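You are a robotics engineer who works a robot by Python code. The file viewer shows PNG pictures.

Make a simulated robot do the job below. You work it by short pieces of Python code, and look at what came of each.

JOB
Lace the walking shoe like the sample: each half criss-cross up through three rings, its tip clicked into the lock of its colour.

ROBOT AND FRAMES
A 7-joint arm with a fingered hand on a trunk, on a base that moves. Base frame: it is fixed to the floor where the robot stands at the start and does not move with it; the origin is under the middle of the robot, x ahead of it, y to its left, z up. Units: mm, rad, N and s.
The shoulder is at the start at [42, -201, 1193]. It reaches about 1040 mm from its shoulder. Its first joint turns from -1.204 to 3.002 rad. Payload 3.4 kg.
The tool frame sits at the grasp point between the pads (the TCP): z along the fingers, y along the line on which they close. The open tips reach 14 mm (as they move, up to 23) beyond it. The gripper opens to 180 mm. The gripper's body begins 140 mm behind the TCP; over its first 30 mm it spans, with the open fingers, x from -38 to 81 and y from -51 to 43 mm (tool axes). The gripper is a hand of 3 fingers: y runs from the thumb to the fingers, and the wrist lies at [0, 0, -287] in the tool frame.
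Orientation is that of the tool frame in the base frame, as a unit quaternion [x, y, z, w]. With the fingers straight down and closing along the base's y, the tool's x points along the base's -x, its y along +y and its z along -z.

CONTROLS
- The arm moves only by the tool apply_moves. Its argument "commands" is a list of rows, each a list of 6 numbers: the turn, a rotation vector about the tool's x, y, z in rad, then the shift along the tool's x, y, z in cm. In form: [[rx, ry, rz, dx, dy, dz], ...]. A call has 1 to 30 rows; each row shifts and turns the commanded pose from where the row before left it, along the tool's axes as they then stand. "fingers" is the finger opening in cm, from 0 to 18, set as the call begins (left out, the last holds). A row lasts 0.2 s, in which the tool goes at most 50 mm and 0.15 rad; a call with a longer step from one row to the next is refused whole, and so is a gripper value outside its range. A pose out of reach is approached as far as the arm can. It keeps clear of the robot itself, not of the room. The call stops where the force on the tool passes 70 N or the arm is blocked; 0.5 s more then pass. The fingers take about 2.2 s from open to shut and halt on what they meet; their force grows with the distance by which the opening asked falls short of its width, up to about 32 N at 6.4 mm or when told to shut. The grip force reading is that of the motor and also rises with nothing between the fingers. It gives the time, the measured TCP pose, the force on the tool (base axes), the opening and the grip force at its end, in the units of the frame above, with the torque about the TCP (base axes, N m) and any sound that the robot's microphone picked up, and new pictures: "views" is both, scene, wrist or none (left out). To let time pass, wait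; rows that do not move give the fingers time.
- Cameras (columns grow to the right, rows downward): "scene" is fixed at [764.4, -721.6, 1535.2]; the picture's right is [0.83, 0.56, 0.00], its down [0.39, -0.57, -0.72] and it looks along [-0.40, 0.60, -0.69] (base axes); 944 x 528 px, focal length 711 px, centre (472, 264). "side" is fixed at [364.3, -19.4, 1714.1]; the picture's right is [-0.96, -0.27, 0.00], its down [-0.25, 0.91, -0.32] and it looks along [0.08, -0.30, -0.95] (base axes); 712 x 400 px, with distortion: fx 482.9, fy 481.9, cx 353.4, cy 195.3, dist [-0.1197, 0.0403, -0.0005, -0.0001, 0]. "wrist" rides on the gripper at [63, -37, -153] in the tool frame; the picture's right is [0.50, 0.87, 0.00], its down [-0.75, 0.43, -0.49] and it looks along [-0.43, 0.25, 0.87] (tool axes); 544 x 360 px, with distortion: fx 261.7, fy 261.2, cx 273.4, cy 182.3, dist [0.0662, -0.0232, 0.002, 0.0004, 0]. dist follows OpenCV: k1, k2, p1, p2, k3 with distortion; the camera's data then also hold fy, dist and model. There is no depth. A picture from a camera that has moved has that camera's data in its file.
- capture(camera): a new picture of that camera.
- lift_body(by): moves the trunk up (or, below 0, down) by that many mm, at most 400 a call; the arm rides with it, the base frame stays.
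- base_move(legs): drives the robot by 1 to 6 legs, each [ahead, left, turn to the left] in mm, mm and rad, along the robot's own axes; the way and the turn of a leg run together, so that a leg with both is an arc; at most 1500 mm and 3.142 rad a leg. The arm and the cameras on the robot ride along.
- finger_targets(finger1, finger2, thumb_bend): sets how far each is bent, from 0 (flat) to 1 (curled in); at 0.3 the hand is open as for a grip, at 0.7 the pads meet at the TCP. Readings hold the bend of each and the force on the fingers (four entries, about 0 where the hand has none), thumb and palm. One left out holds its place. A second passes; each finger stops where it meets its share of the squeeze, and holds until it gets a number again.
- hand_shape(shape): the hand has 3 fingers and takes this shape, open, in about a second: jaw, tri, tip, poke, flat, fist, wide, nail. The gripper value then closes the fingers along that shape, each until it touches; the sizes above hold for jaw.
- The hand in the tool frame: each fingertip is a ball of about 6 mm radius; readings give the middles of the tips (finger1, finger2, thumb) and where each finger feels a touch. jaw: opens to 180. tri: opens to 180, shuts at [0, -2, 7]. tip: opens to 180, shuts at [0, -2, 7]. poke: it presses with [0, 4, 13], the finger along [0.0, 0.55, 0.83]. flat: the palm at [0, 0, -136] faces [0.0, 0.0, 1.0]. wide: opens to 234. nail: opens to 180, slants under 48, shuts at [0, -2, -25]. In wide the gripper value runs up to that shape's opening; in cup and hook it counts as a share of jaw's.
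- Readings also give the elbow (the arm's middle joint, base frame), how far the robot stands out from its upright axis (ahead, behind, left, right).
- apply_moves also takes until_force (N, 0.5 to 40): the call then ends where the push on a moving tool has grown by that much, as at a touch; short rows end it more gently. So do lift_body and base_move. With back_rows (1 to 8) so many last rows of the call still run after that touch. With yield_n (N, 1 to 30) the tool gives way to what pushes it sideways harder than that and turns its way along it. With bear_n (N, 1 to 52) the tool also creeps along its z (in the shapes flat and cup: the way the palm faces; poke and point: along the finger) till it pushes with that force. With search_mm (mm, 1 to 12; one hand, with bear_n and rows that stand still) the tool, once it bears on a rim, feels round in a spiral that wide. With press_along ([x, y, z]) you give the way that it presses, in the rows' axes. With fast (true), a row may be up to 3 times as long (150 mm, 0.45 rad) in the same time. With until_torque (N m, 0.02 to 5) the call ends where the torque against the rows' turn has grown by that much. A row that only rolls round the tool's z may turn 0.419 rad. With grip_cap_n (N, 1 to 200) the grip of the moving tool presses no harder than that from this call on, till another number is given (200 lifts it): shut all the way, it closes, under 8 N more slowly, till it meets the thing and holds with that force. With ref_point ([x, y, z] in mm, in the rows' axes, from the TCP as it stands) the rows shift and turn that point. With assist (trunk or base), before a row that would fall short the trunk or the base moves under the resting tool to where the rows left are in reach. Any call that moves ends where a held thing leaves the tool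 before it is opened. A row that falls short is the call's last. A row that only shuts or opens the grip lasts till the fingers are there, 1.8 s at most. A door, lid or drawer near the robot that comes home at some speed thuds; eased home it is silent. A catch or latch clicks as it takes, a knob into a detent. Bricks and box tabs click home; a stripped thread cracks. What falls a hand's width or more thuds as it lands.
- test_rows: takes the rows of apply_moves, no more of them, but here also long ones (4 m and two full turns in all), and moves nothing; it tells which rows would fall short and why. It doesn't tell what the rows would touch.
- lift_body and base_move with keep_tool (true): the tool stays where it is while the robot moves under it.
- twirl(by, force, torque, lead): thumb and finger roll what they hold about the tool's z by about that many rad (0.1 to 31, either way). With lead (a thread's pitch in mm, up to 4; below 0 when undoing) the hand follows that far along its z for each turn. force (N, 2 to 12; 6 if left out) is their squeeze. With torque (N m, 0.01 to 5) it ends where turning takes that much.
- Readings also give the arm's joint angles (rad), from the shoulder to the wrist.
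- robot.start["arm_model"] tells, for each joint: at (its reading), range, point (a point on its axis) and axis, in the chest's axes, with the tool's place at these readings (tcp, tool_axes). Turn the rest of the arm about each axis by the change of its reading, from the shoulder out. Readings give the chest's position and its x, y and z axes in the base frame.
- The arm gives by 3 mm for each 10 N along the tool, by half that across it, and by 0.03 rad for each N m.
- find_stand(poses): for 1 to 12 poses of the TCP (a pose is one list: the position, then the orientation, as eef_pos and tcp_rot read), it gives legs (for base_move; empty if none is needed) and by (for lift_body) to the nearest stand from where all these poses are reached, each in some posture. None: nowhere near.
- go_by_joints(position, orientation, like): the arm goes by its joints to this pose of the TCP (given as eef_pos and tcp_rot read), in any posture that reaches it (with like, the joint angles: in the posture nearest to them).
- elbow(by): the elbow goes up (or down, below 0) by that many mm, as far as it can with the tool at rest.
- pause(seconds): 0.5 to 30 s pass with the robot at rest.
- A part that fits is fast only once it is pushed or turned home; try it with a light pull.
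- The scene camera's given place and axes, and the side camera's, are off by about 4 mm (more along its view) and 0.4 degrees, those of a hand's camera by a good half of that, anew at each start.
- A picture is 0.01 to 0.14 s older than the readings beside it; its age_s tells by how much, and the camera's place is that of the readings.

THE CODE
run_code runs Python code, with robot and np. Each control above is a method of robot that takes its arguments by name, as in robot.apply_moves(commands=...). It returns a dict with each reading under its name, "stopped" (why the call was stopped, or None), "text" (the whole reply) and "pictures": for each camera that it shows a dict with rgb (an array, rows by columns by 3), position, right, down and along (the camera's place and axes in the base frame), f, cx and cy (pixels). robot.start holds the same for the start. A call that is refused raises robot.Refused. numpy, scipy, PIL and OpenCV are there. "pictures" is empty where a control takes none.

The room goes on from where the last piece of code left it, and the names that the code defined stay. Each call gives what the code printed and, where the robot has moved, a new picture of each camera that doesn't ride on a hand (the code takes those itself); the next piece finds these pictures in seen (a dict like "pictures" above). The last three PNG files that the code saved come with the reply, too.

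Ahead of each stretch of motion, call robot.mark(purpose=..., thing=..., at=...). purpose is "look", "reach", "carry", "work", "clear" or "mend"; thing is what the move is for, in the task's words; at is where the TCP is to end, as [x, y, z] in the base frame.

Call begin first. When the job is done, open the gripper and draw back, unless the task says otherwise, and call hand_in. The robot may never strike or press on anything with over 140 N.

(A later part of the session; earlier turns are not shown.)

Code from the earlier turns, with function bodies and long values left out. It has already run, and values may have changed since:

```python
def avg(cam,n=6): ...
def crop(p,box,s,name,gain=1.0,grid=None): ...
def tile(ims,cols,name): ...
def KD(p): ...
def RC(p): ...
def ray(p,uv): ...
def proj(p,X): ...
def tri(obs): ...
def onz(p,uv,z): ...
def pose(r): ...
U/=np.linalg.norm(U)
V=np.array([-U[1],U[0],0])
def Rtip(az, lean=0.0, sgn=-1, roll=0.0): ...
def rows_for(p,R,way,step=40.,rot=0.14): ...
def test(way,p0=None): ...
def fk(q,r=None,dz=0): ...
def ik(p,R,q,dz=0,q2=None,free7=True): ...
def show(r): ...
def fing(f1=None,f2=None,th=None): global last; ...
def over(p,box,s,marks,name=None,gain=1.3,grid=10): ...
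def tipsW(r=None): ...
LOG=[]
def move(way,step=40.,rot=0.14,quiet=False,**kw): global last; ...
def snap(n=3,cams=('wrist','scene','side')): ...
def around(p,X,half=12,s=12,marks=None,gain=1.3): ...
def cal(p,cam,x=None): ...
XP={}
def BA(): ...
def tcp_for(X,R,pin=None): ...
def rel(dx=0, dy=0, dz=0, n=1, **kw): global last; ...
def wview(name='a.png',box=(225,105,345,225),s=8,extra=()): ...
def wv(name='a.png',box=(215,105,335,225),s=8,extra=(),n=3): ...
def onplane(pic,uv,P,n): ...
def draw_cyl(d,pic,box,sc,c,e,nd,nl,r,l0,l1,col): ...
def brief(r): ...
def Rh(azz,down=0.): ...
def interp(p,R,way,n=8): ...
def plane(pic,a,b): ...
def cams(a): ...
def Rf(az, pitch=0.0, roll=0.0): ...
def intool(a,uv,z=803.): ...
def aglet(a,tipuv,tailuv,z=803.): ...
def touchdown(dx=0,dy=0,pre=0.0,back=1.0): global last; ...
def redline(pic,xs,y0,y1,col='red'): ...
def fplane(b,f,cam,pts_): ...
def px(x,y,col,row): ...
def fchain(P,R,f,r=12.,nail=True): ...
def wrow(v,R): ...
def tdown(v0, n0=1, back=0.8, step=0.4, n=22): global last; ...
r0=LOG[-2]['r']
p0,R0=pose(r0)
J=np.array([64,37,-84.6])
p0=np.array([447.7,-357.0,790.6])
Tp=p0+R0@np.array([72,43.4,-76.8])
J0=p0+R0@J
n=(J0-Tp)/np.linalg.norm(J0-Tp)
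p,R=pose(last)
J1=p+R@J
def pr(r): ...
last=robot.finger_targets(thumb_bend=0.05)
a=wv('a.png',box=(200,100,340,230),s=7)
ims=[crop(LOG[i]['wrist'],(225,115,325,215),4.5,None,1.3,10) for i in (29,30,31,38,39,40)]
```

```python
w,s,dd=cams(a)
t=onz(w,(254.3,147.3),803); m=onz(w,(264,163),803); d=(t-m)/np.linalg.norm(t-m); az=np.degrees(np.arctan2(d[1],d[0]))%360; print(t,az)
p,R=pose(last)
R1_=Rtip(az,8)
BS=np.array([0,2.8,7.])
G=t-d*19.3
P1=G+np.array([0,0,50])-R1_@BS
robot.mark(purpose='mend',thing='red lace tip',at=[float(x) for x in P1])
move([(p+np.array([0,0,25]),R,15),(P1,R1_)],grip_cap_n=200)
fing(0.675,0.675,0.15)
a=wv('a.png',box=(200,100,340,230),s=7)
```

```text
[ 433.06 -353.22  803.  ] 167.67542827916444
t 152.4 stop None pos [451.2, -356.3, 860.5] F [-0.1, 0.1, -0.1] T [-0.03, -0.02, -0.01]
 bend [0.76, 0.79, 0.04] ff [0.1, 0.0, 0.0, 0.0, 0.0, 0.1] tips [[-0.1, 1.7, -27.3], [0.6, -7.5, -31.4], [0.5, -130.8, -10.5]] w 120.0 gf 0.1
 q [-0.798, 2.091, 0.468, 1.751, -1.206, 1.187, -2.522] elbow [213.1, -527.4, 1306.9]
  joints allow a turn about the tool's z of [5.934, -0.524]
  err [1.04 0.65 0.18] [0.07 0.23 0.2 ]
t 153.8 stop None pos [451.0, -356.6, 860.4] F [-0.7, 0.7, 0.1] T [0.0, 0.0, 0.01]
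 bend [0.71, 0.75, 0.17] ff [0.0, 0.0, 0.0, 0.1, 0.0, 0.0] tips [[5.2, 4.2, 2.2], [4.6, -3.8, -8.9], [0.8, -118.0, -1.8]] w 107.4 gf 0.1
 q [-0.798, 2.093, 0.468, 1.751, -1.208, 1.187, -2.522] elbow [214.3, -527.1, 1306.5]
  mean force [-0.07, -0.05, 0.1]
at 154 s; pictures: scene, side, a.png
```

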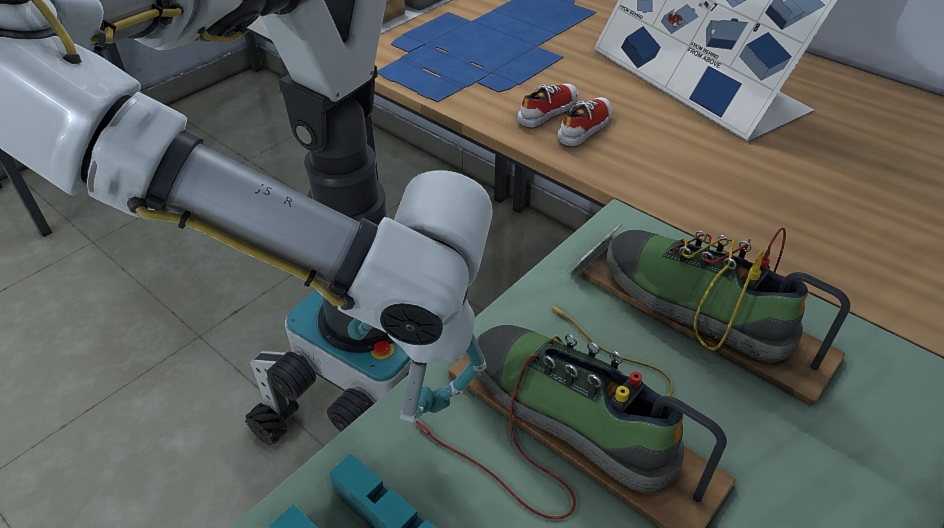

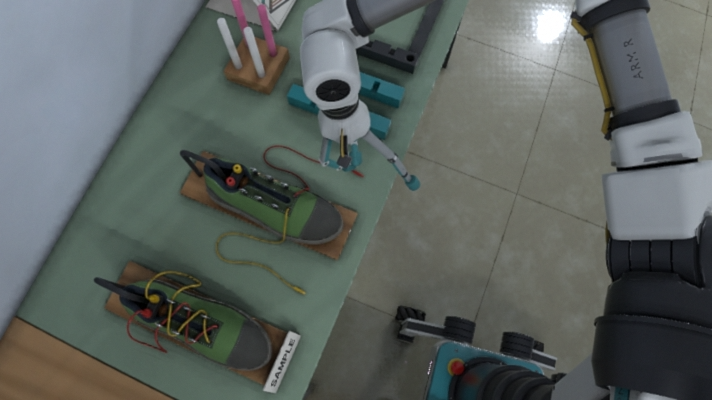

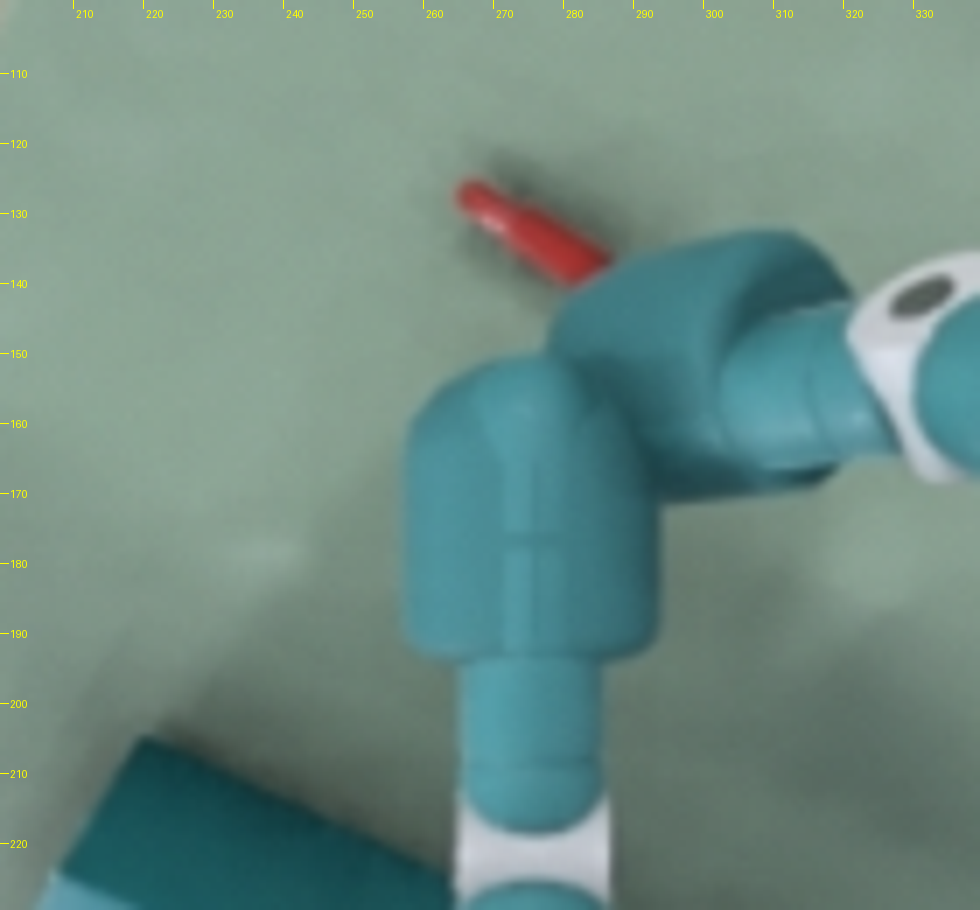

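```python
w,s,dd=cams(a)
t=onz(w,(264.8,126.0),803); m=onz(w,(283.5,138.5),803); d=(t-m)/np.linalg.norm(t-m); az=np.degrees(np.arctan2(d[1],d[0]))%360; print(t,az)
R1_=Rtip(az,8)
G=t-d*19.3
robot.mark(purpose='reach',thing='red lace tip',at=[float(x) for x in G+np.array([0,0,5.5])-R1_@BS])
move([(G+np.array([0,0,20])-R1_@BS,R1_)],step=6)
pr(last)
a=wv('a.png',box=(220,110,330,220),s=8)
```

```text
[ 432.95 -351.92  803.  ] 165.3386497802966
t 155.5 stop None pos [449.8, -357.4, 830.5] F [0.2, -0.6, 0.2] T [-0.01, 0.01, -0.02]
 bend [0.67, 0.67, 0.17] ff [0.0, 0.1, 0.0, 0.0, 0.1, 0.0] tips [[11.8, 6.4, 6.7], [-10.6, 7.0, 7.2], [0.8, -118.0, -1.8]] w 111.1 gf 0.1
 q [-0.855, 2.096, 0.456, 1.742, -1.22, 1.114, -2.484] elbow [219.6, -526.7, 1293.4]
  joints allow a turn about the tool's z of [5.934, -0.524]
  err [-0.08 -1.05  0.18] [ 0.17 -0.09 -0.26]
t 155.5 None fingers pos [449.8, -357.4, 830.5] ff [0.0, 0.1, 0.0] gf 0.1 tips [[11.8, 6.4, 6.7], [-10.6, 7.0, 7.2], [0.8, -118.0, -1.8]] touch None
at 156 s; pictures: scene, side, a.png
```

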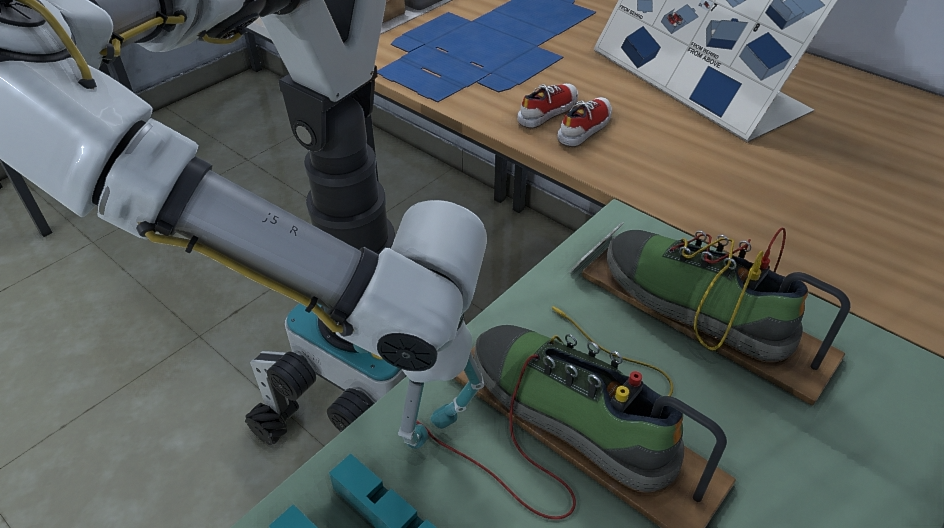

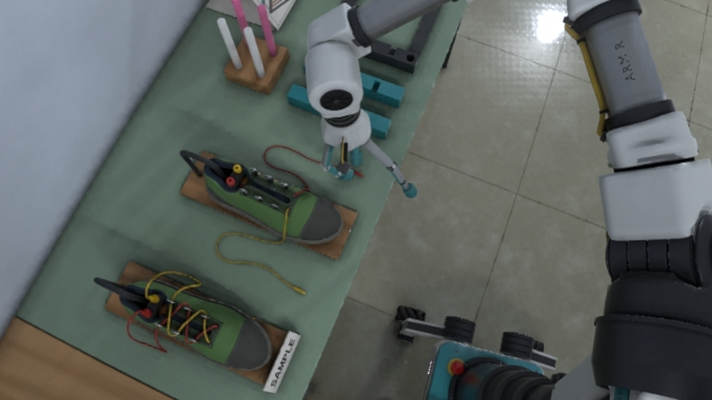

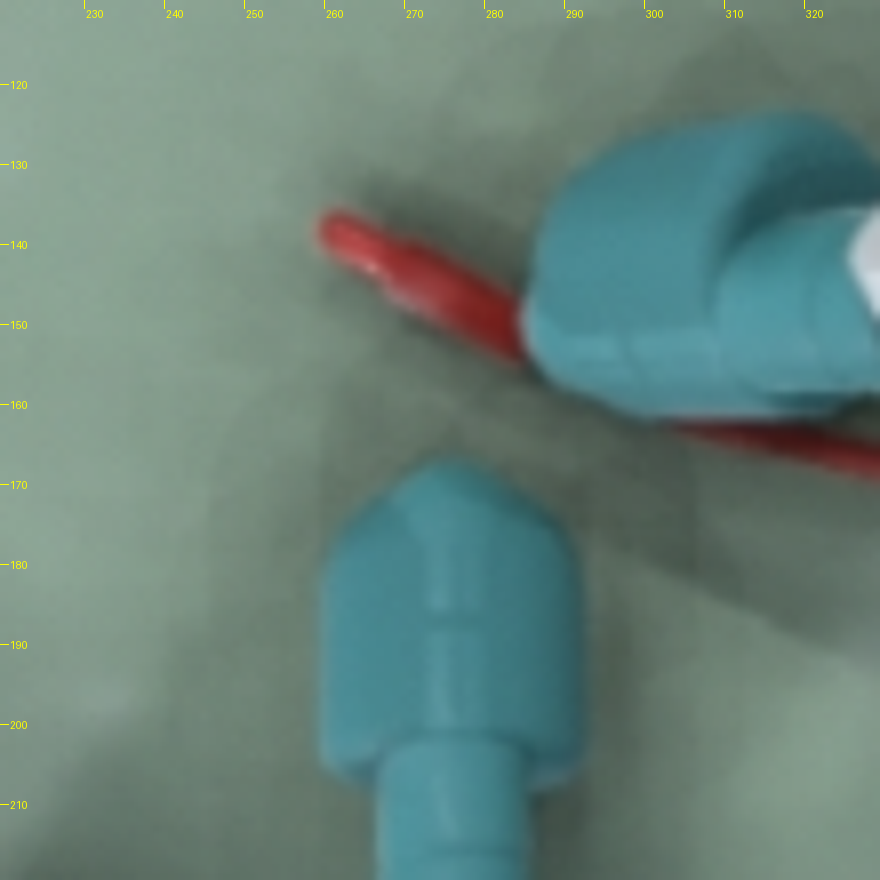

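```python
w,s,dd=cams(a)
t=onz(w,(259.3,137.3),803); m=onz(w,(283,150.5),803); d_=(t-m)/np.linalg.norm(t-m); print(t,np.degrees(np.arctan2(d_[1],d_[0]))%360)
CN=np.array([0,5.7,13.])
p,R=pose(last)
G=t-d*19.0; dv=G-R@CN-p; print(dv)
tdown([dv[0],dv[1],dv[2]+3.0],n0=3,back=0.7)
a=wv('a.png',box=(220,110,330,220),s=8)
print(np.round(tipsW(),1))
```

```text
[ 434.08 -353.49  803.  ] 167.1216304899669
[ -1.07   0.05 -13.84]
t 160.4 None pos [448.5, -356.2, 816.3] F [0.2, 0.1, -0.1] ff [0.0, 0.0] tips [[12.6, 5.9, 6.9], [-11.7, 7.4, 6.8]] bend [0.67, 0.67, 0.17] touch None
['a touch in row 18; it went on from row 26']
[[ 456.5 -345.2  808.7]
 [ 451.7 -369.1  808.5]
 [ 335.8 -325.8  833.9]]
at 160 s; pictures: scene, side, a.png
```

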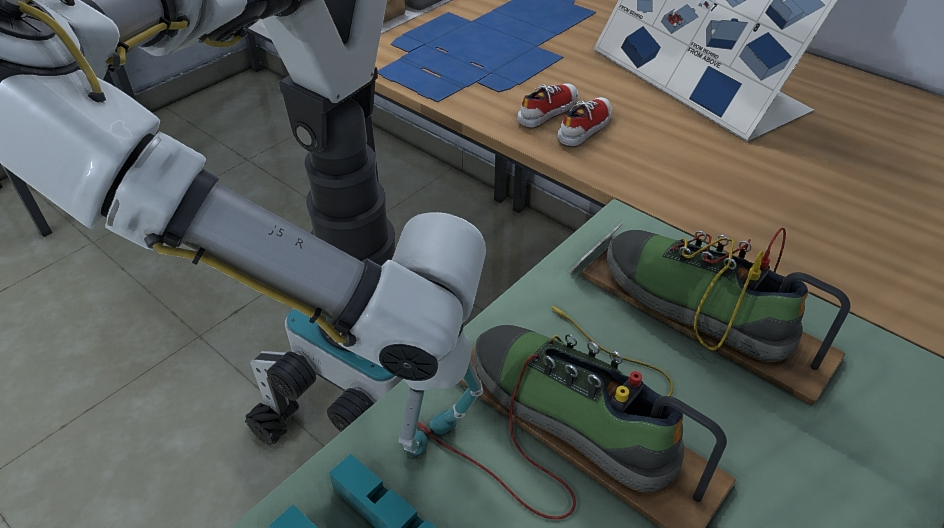

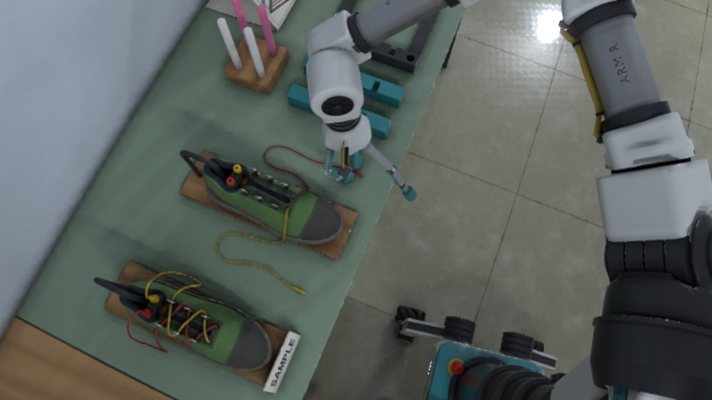

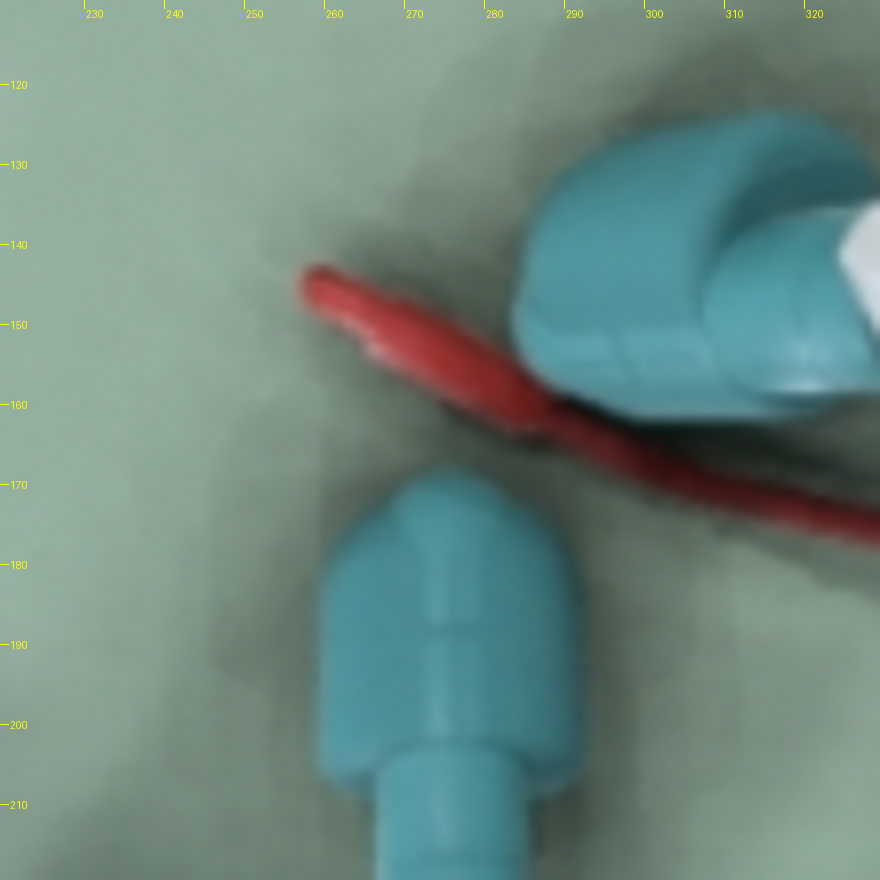

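```python
print(intool(a,(257.3,144)),intool(a,(288.5,162)))
print('earlier',intool(LOG[29],(271,155)),intool(LOG[29],(302,171)),intool(LOG[38],(277,156)),intool(LOG[38],(304,172)))
```

```text
[  0.4  -13.42  15.24] [ 0.74 11.23 11.9 ]
earlier [-1.13 -1.95 12.79] [-0.97 23.6  12.97] [ 0.76  1.7  12.89] [-0.4  24.69 12.8 ]
at 160 s; pictures: none, as the robot has not moved
```

```python
last=robot.apply_moves(commands=[[0,0,0,0.04,0,0]],grip_cap_n=6); pr(last)
last=robot.finger_targets(finger1=0.718,finger2=0.718); pr(last)
for i in range(5):
    if min(last['finger forces'][:2])>1.5: break
    last=robot.pause(seconds=0.5); pr(last)
a=wv('a.png',box=(220,110,330,220),s=8)
```

```text
t 160.7 None fingers pos [448.9, -356.3, 816.8] ff [0.1, 0.1, 0.0] gf 0.0 tips [[12.6, 5.9, 6.9], [-11.7, 7.4, 6.8], [0.8, -118.0, -1.8]] touch None
t 161.8 None fingers pos [449.5, -356.8, 816.8] ff [0.0, 0.0, 0.1] gf 0.0 tips [[4.6, 1.7, 6.5], [-6.0, 3.0, 6.4], [0.8, -118.0, -1.8]] touch None
t 162.3 None fingers pos [449.5, -356.8, 816.8] ff [0.0, 0.0, 0.0] gf 0.1 tips [[4.6, 1.7, 6.5], [-5.6, 1.9, 6.5], [0.8, -118.0, -1.8]] touch None
t 162.8 None fingers pos [449.5, -356.8, 816.8] ff [0.0, 0.0, 0.1] gf 0.0 tips [[4.6, 1.7, 6.5], [-5.6, 1.9, 6.5], [0.8, -118.0, -1.8]] touch None
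t 163.3 None fingers pos [449.5, -356.8, 816.8] ff [0.0, 0.0, 0.0] gf 0.2 tips [[4.6, 1.7, 6.5], [-5.6, 1.9, 6.5], [0.8, -118.0, -1.8]] touch None
t 163.8 None fingers pos [449.5, -356.8, 816.8] ff [0.0, 0.0, 0.1] gf 0.0 tips [[4.6, 1.7, 6.5], [-5.6, 1.9, 6.5], [0.8, -118.0, -1.8]] touch None
t 164.4 None fingers pos [449.5, -356.8, 816.8] ff [0.0, 0.0, 0.0] gf 0.1 tips [[4.6, 1.7, 6.5], [-5.6, 1.9, 6.5], [0.8, -118.0, -1.8]] touch None
at 164 s; pictures: scene, side, a.png
```

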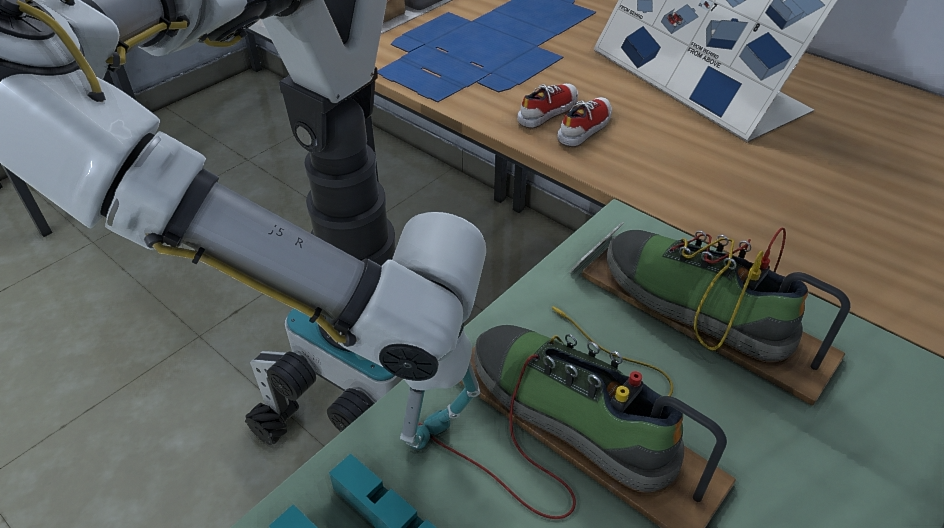

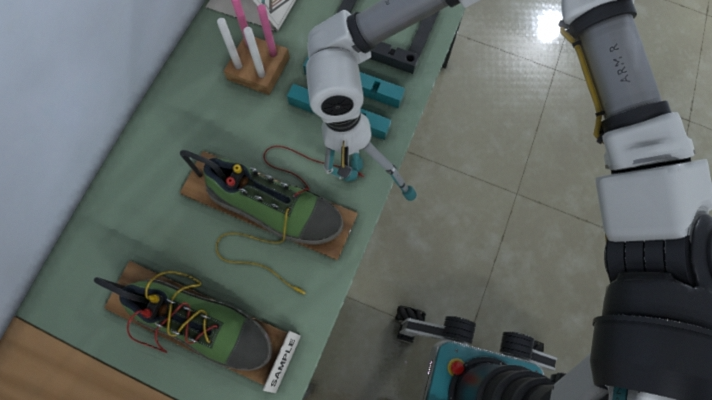

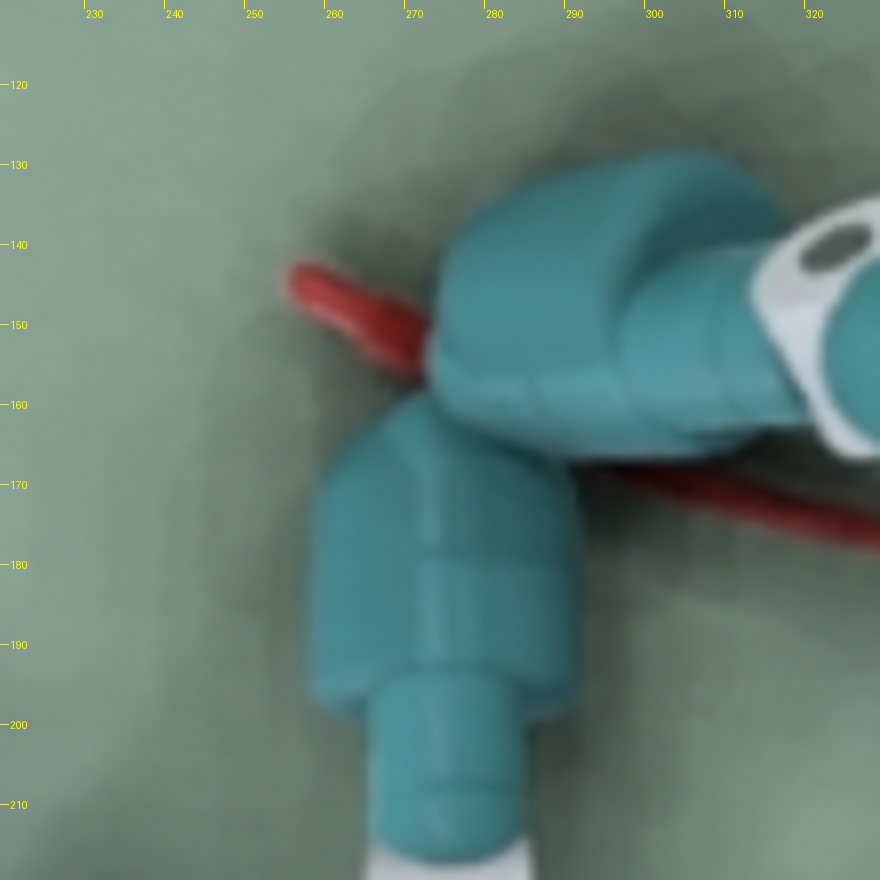

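```python
last=robot.finger_targets(finger1=0.728,finger2=0.728); pr(last)
a=wv('a.png',box=(220,110,330,220),s=8)
```

```text
t 165.3 None fingers pos [449.5, -356.8, 816.7] ff [3.7, 3.7, 0.0] gf 3.8 tips [[4.6, 1.7, 6.5], [-6.4, 2.4, 5.7], [0.8, -118.0, -1.8]] touch [[1.0, 4.6, 10.4], [-2.6, 5.1, 10.7], None]
at 165 s; pictures: scene, side, a.png
```

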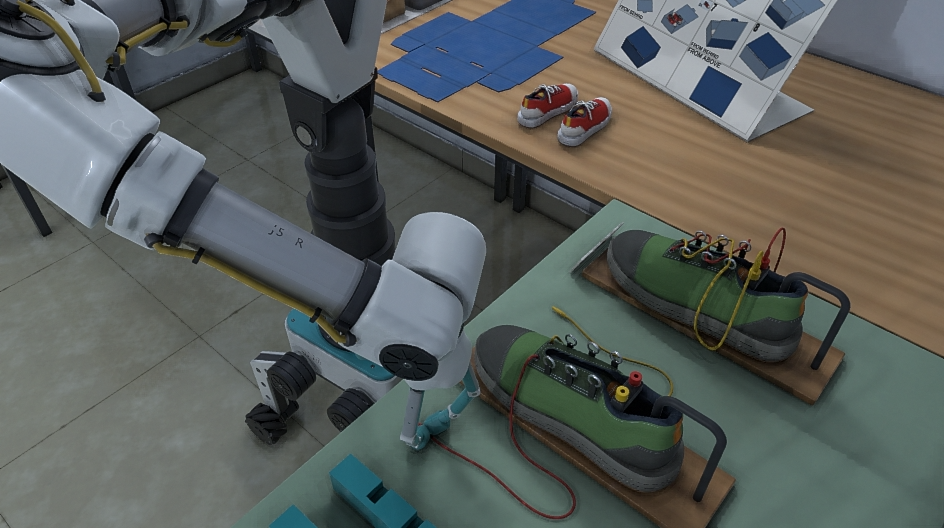

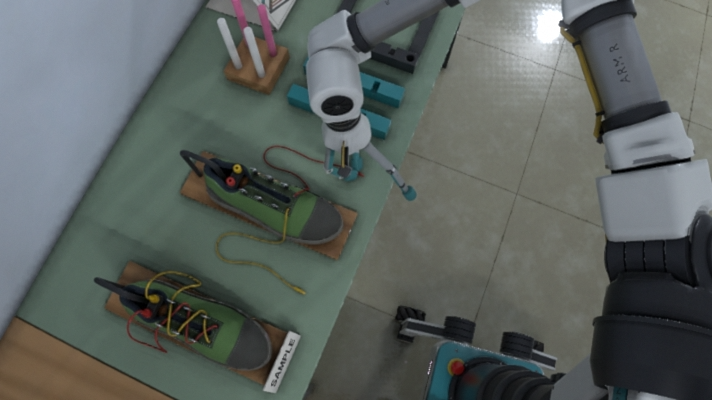

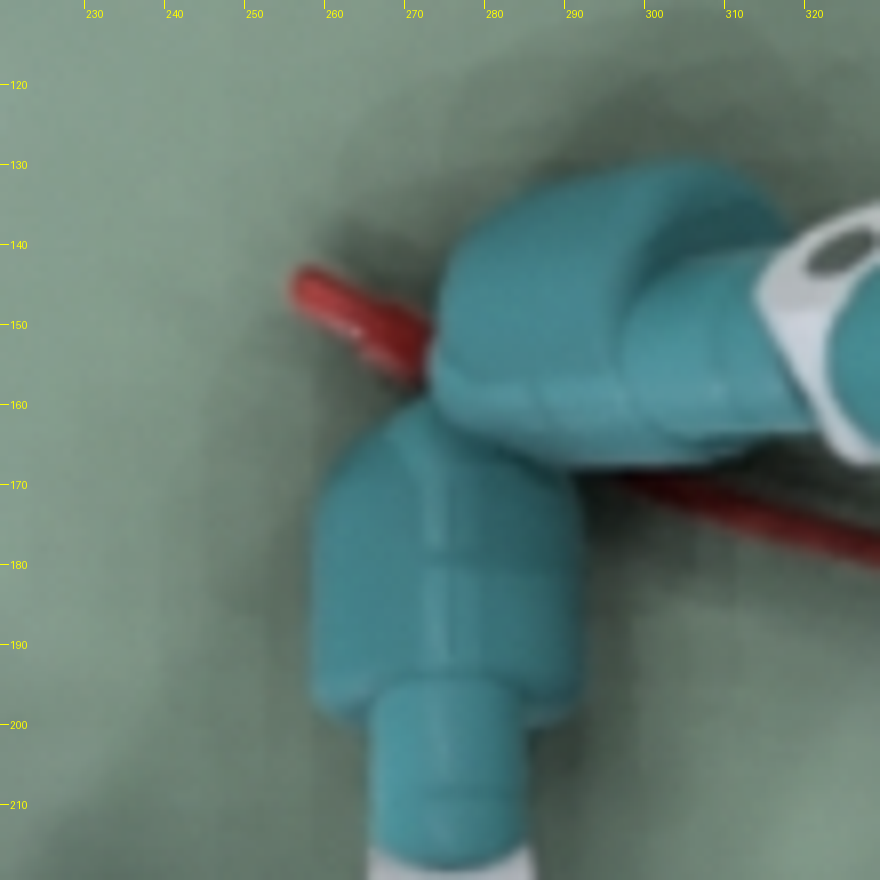

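```python
p,R=pose(last)
robot.mark(purpose='carry',thing='red lace tip',at=[float(x) for x in XP['L1']-V*10+np.array([0,0,13])])
last=robot.apply_moves(commands=[wrow([0,0,4],R)]*4); pr(last)
a=wv('a.png',box=(220,110,330,220),s=8)
```

```text
t 166.6 None fingers pos [449.7, -356.4, 832.2] ff [3.3, 3.4, 0.0] gf 3.2 tips [[4.6, 1.7, 6.5], [-6.4, 2.4, 5.7], [0.8, -118.0, -1.8]] touch [[1.0, 3.7, 10.8], [-2.8, 4.7, 10.6], None]
at 167 s; pictures: scene, side, a.png
```

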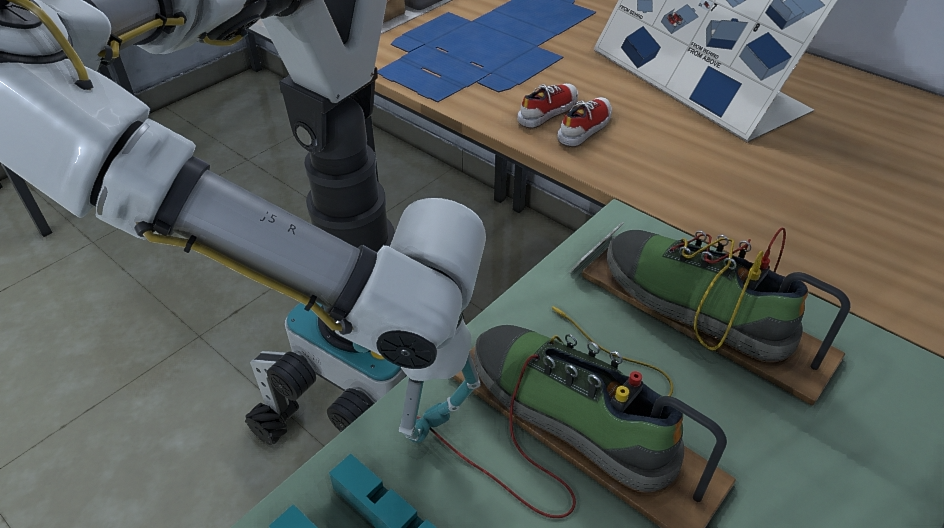

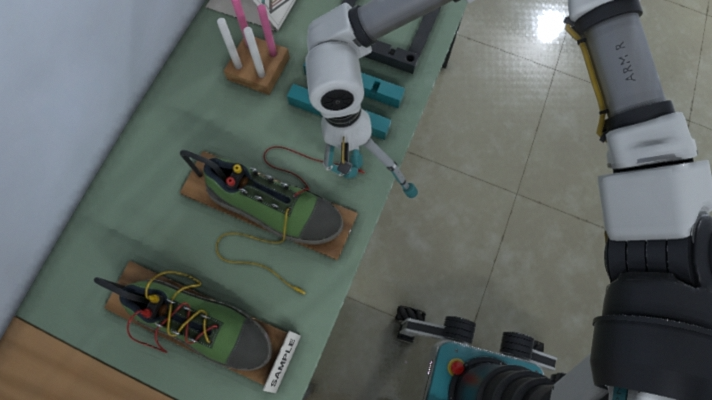

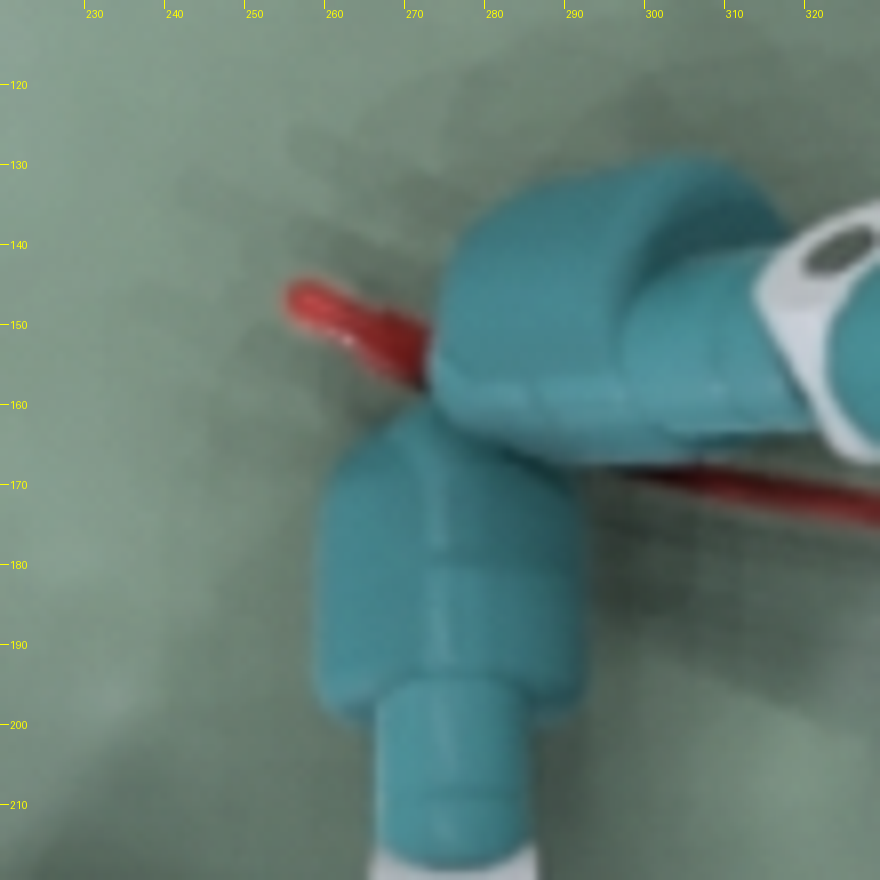

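```python
TT=np.array([-0.6,-14.6,14.3])
p,R=pose(last)
Rin=Rtip(83,0)
L1=np.array(XP['L1'])
tipP=L1-V*6-U*6+np.array([0,0,22])
Pend=tipP-Rin@TT
way=[(np.array([462,-345,885.]),Rtip(150,6),20),(np.array([490,-305,935.]),Rtip(120,3),25),(np.array([525,-260,948.]),Rtip(95,1),25),(Pend,Rin,15)]
print(Pend)
test(way)
```

```text
[ 552.58 -238.96  942.43]
every row is in reach
fingertips at the last pose, as now bent (base frame): [[558.0, -242.0, 936.0], [547.0, -242.0, 936.0], [568.0, -123.0, 944.0]]
at 167 s; pictures: scene, side
```

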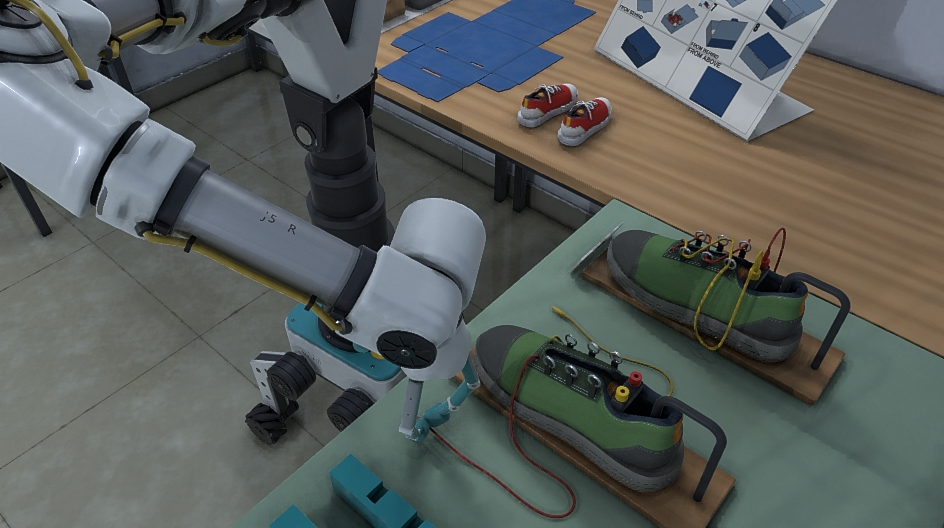

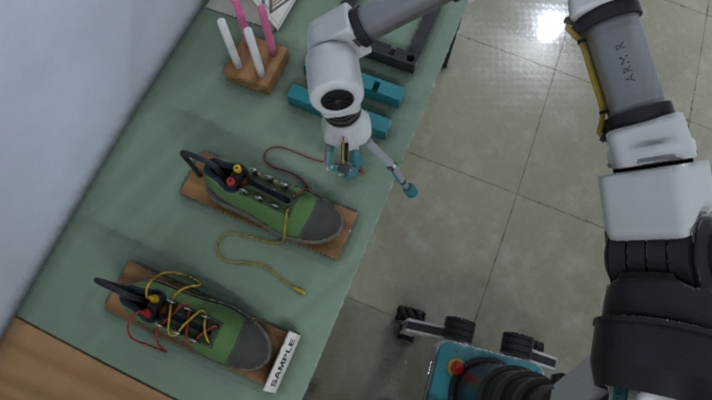

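```python
tipP=L1-V*6-U*20+np.array([0,0,12])
Pend=tipP-Rin@TT
way=[(np.array([460,-345,885.]),Rtip(150,6),20),(np.array([485,-305,930.]),Rtip(120,3),22),(np.array([515,-260,938.]),Rtip(95,1),20),(Pend,Rin,12)]
move(way); pr(last)
a=wv('a.png',box=(200,80,360,230),s=6,extra=[(XP[k],9) for k in ('L1','L2','R1')])
```

```text
t 169.9 stop None pos [540.8, -236.9, 932.6] F [-0.1, 0.1, 0.3] T [-0.05, -0.02, 0.03]
 bend [0.71, 0.7, 0.17] ff [3.2, 3.3, 0.1, 0.0, 0.0, 0.0] tips [[4.6, 1.7, 6.5], [-6.4, 2.4, 5.7], [0.8, -118.0, -1.8]] w 105.3 gf 3.5
 q [-0.778, 2.423, 0.569, 1.693, -1.049, 1.094, -0.876] elbow [285.2, -440.9, 1368.9]
  touch [[1.2, 3.9, 10.8], [-2.0, 4.6, 10.1], None]
  joints allow a turn about the tool's z of [4.014, -2.094]
  err [2.11 0.34 0.17] [0.24 0.1  0.12]
t 169.9 None fingers pos [540.8, -236.9, 932.6] ff [3.2, 3.3, 0.1] gf 3.5 tips [[4.6, 1.7, 6.5], [-6.4, 2.4, 5.7], [0.8, -118.0, -1.8]] touch [[1.2, 3.9, 10.8], [-2.0, 4.6, 10.1], None]
at 170 s; pictures: scene, side, a.png
```

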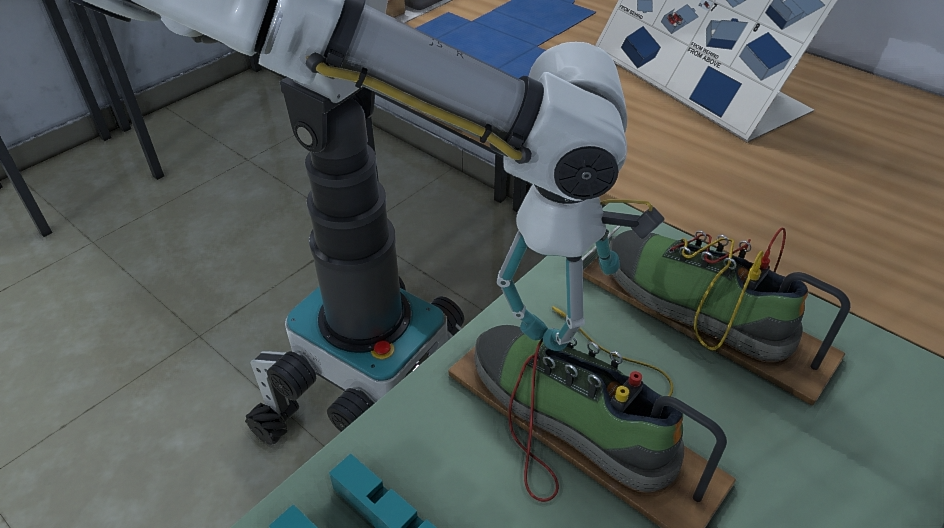

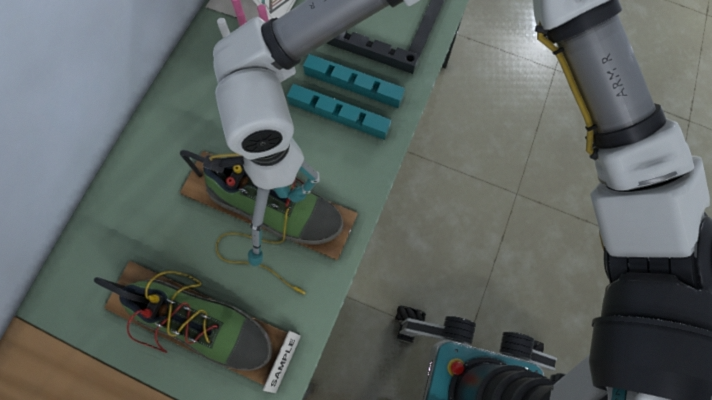

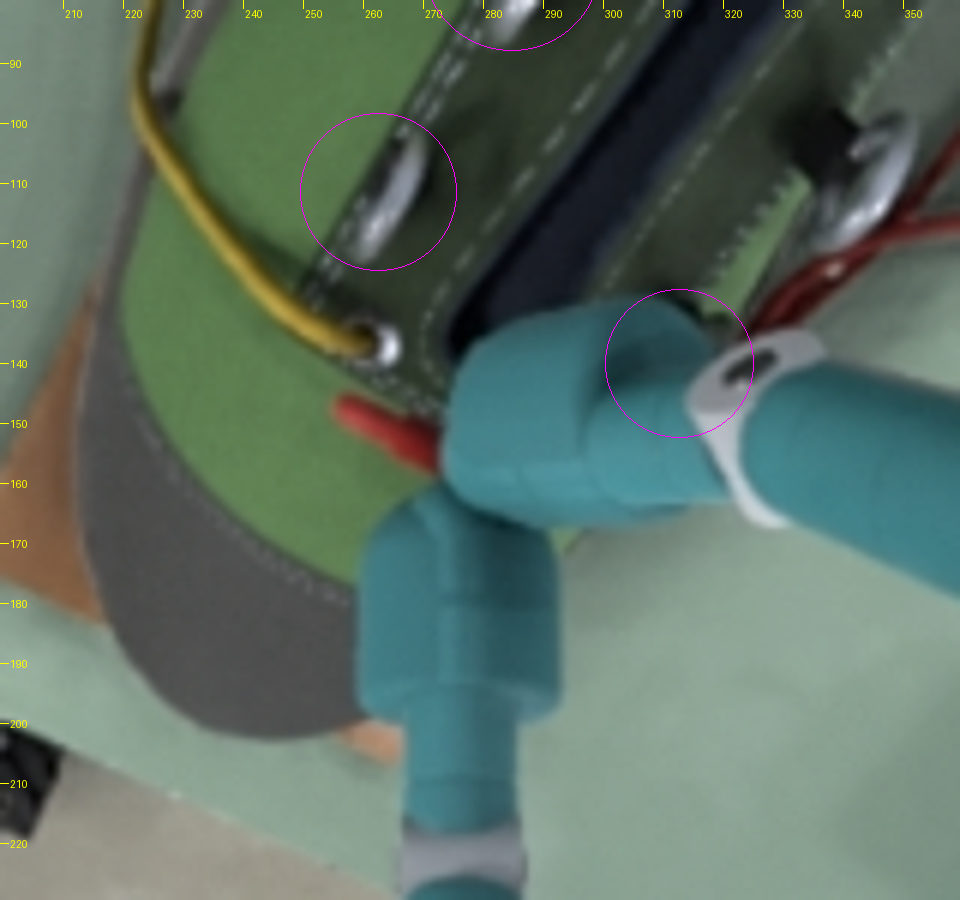

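```python
a=snap(6); w,s,dd=cams(a); p,R=pose(last)
Tw=p+R@TT
mk=[(Tw,1.5),(XP['L1'],9,(0,255,255)),(XP['R1'],9,(0,255,255))]
i1=over(s,(515,315,595,385),9,mk); i2=over(dd,(255,175,315,225),12,mk); i3=over(w,(235,90,295,170),9,mk)
tile([i1,i2,i3],2,'a.png')
```

```text
at 170 s; pictures: a.png
```

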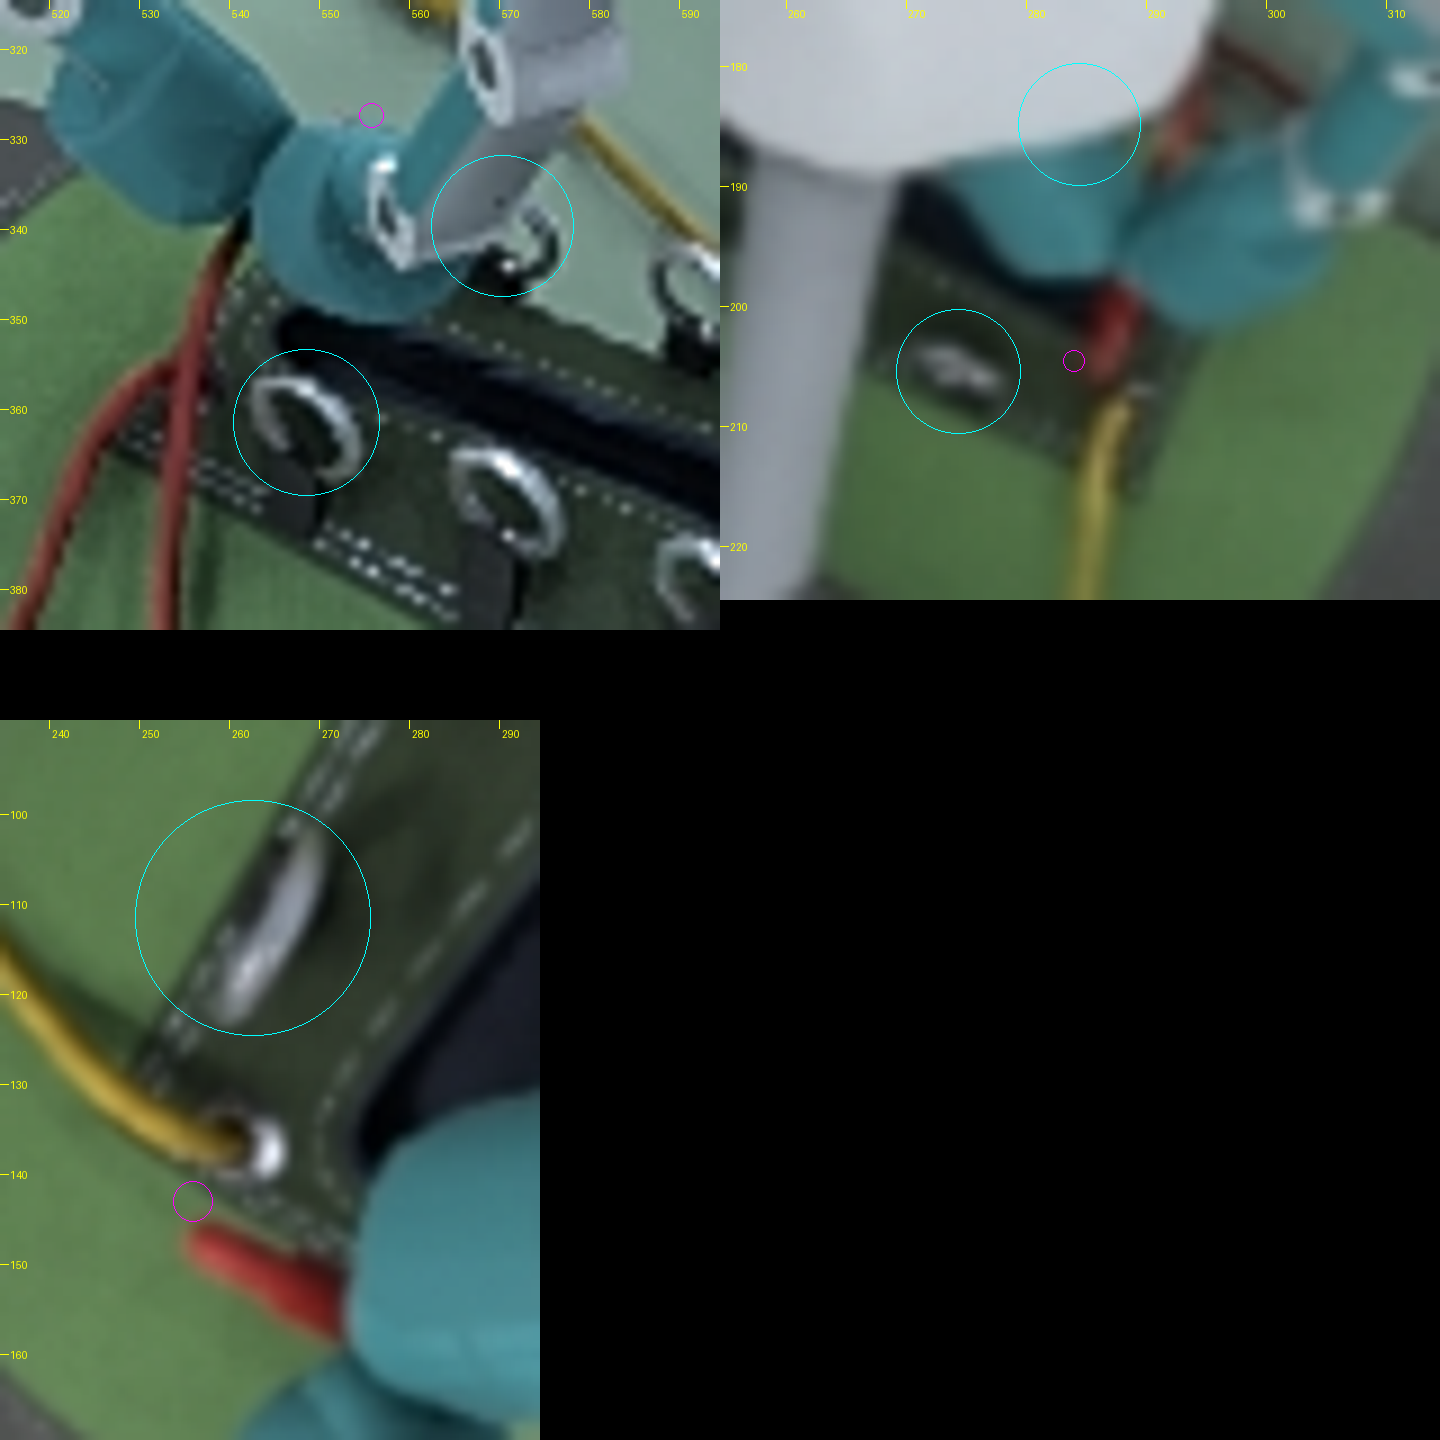

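```python
X=tri([(w,(255.3,146.8)),(dd,(286.2,205.8))]); print(X)
Xw=X[0] if isinstance(X,tuple) else X
print('tool',R.T@(Xw-p), R.T@(Xw-Pend))
for z in (10,12,14,16):
    q=onplane(w,(255.3,146.8),p+R@np.array([0,0,z]),R[:,2]); q2=onplane(w,(270,154),p+R@np.array([0,0,12.3]),R[:,2]); print(z,R.T@(q-p),R.T@(q2-p))
```

```text
(array([ 538.14, -222.54,  915.27]), [array([-0.67, -0.56]), array([ 0.18, -0.3 ])])
tool [ -4.32 -13.87  17.4 ] [ -2.26 -14.46  17.23]
10 [ -1.63 -14.27  10.  ] [-2.13 -2.68 12.3 ]
12 [ -2.4 -14.   12. ] [-2.13 -2.68 12.3 ]
14 [ -3.16 -13.73  14.  ] [-2.13 -2.68 12.3 ]
16 [ -3.92 -13.46  16.  ] [-2.13 -2.68 12.3 ]
at 170 s; pictures: none, as the robot has not moved
```

```python
TT=np.array([-2.6,-13.9,12.8])
Lt=intool(a,(263.3,111.5),906.1); print(Lt, p+R@Lt, XP['L1'])
dv=R@(Lt-TT)-V*3.5+np.array([0,0,0.0]); print(dv)
rows=[wrow(np.array([dv[0]*0.15,dv[1]*0.15,dv[2]*0.3]),R)]*2+[wrow(np.array([dv[0]*0.7/3,dv[1]*0.7/3,dv[2]*0.4/3]),R)]*3
last=robot.apply_moves(commands=rows,until_force=2.0); pr(last)
a=snap(6); w,s,dd=cams(a); p,R=pose(last)
Tw=p+R@TT; print(Tw-XP['L1'])
mk=[(Tw,1.5),(XP['L1'],9,(0,255,255)),(XP['R1'],9,(0,255,255))]
i1=over(s,(515,315,595,385),9,mk); i2=over(dd,(255,175,315,225),12,mk); i3=over(w,(225,115,295,180),10,mk)
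tile([i1,i2,i3],2,'a.png')
```

```text
[ 17.67 -19.41  26.54] [ 560.62 -219.64  906.1 ] [ 560.45 -219.17  906.13]
[ 20.33  -0.38 -13.76]
t 171.5 None fingers pos [559.2, -238.3, 919.4] ff [3.3, 3.2, 0.0] gf 2.9 tips [[4.6, 1.7, 6.5], [-6.4, 2.4, 5.7], [0.8, -118.0, -1.8]] touch [[1.2, 4.0, 10.0], [-1.9, 4.1, 9.8], None]
[-2.19 -4.96  0.53]
at 172 s; pictures: scene, side, a.png
```

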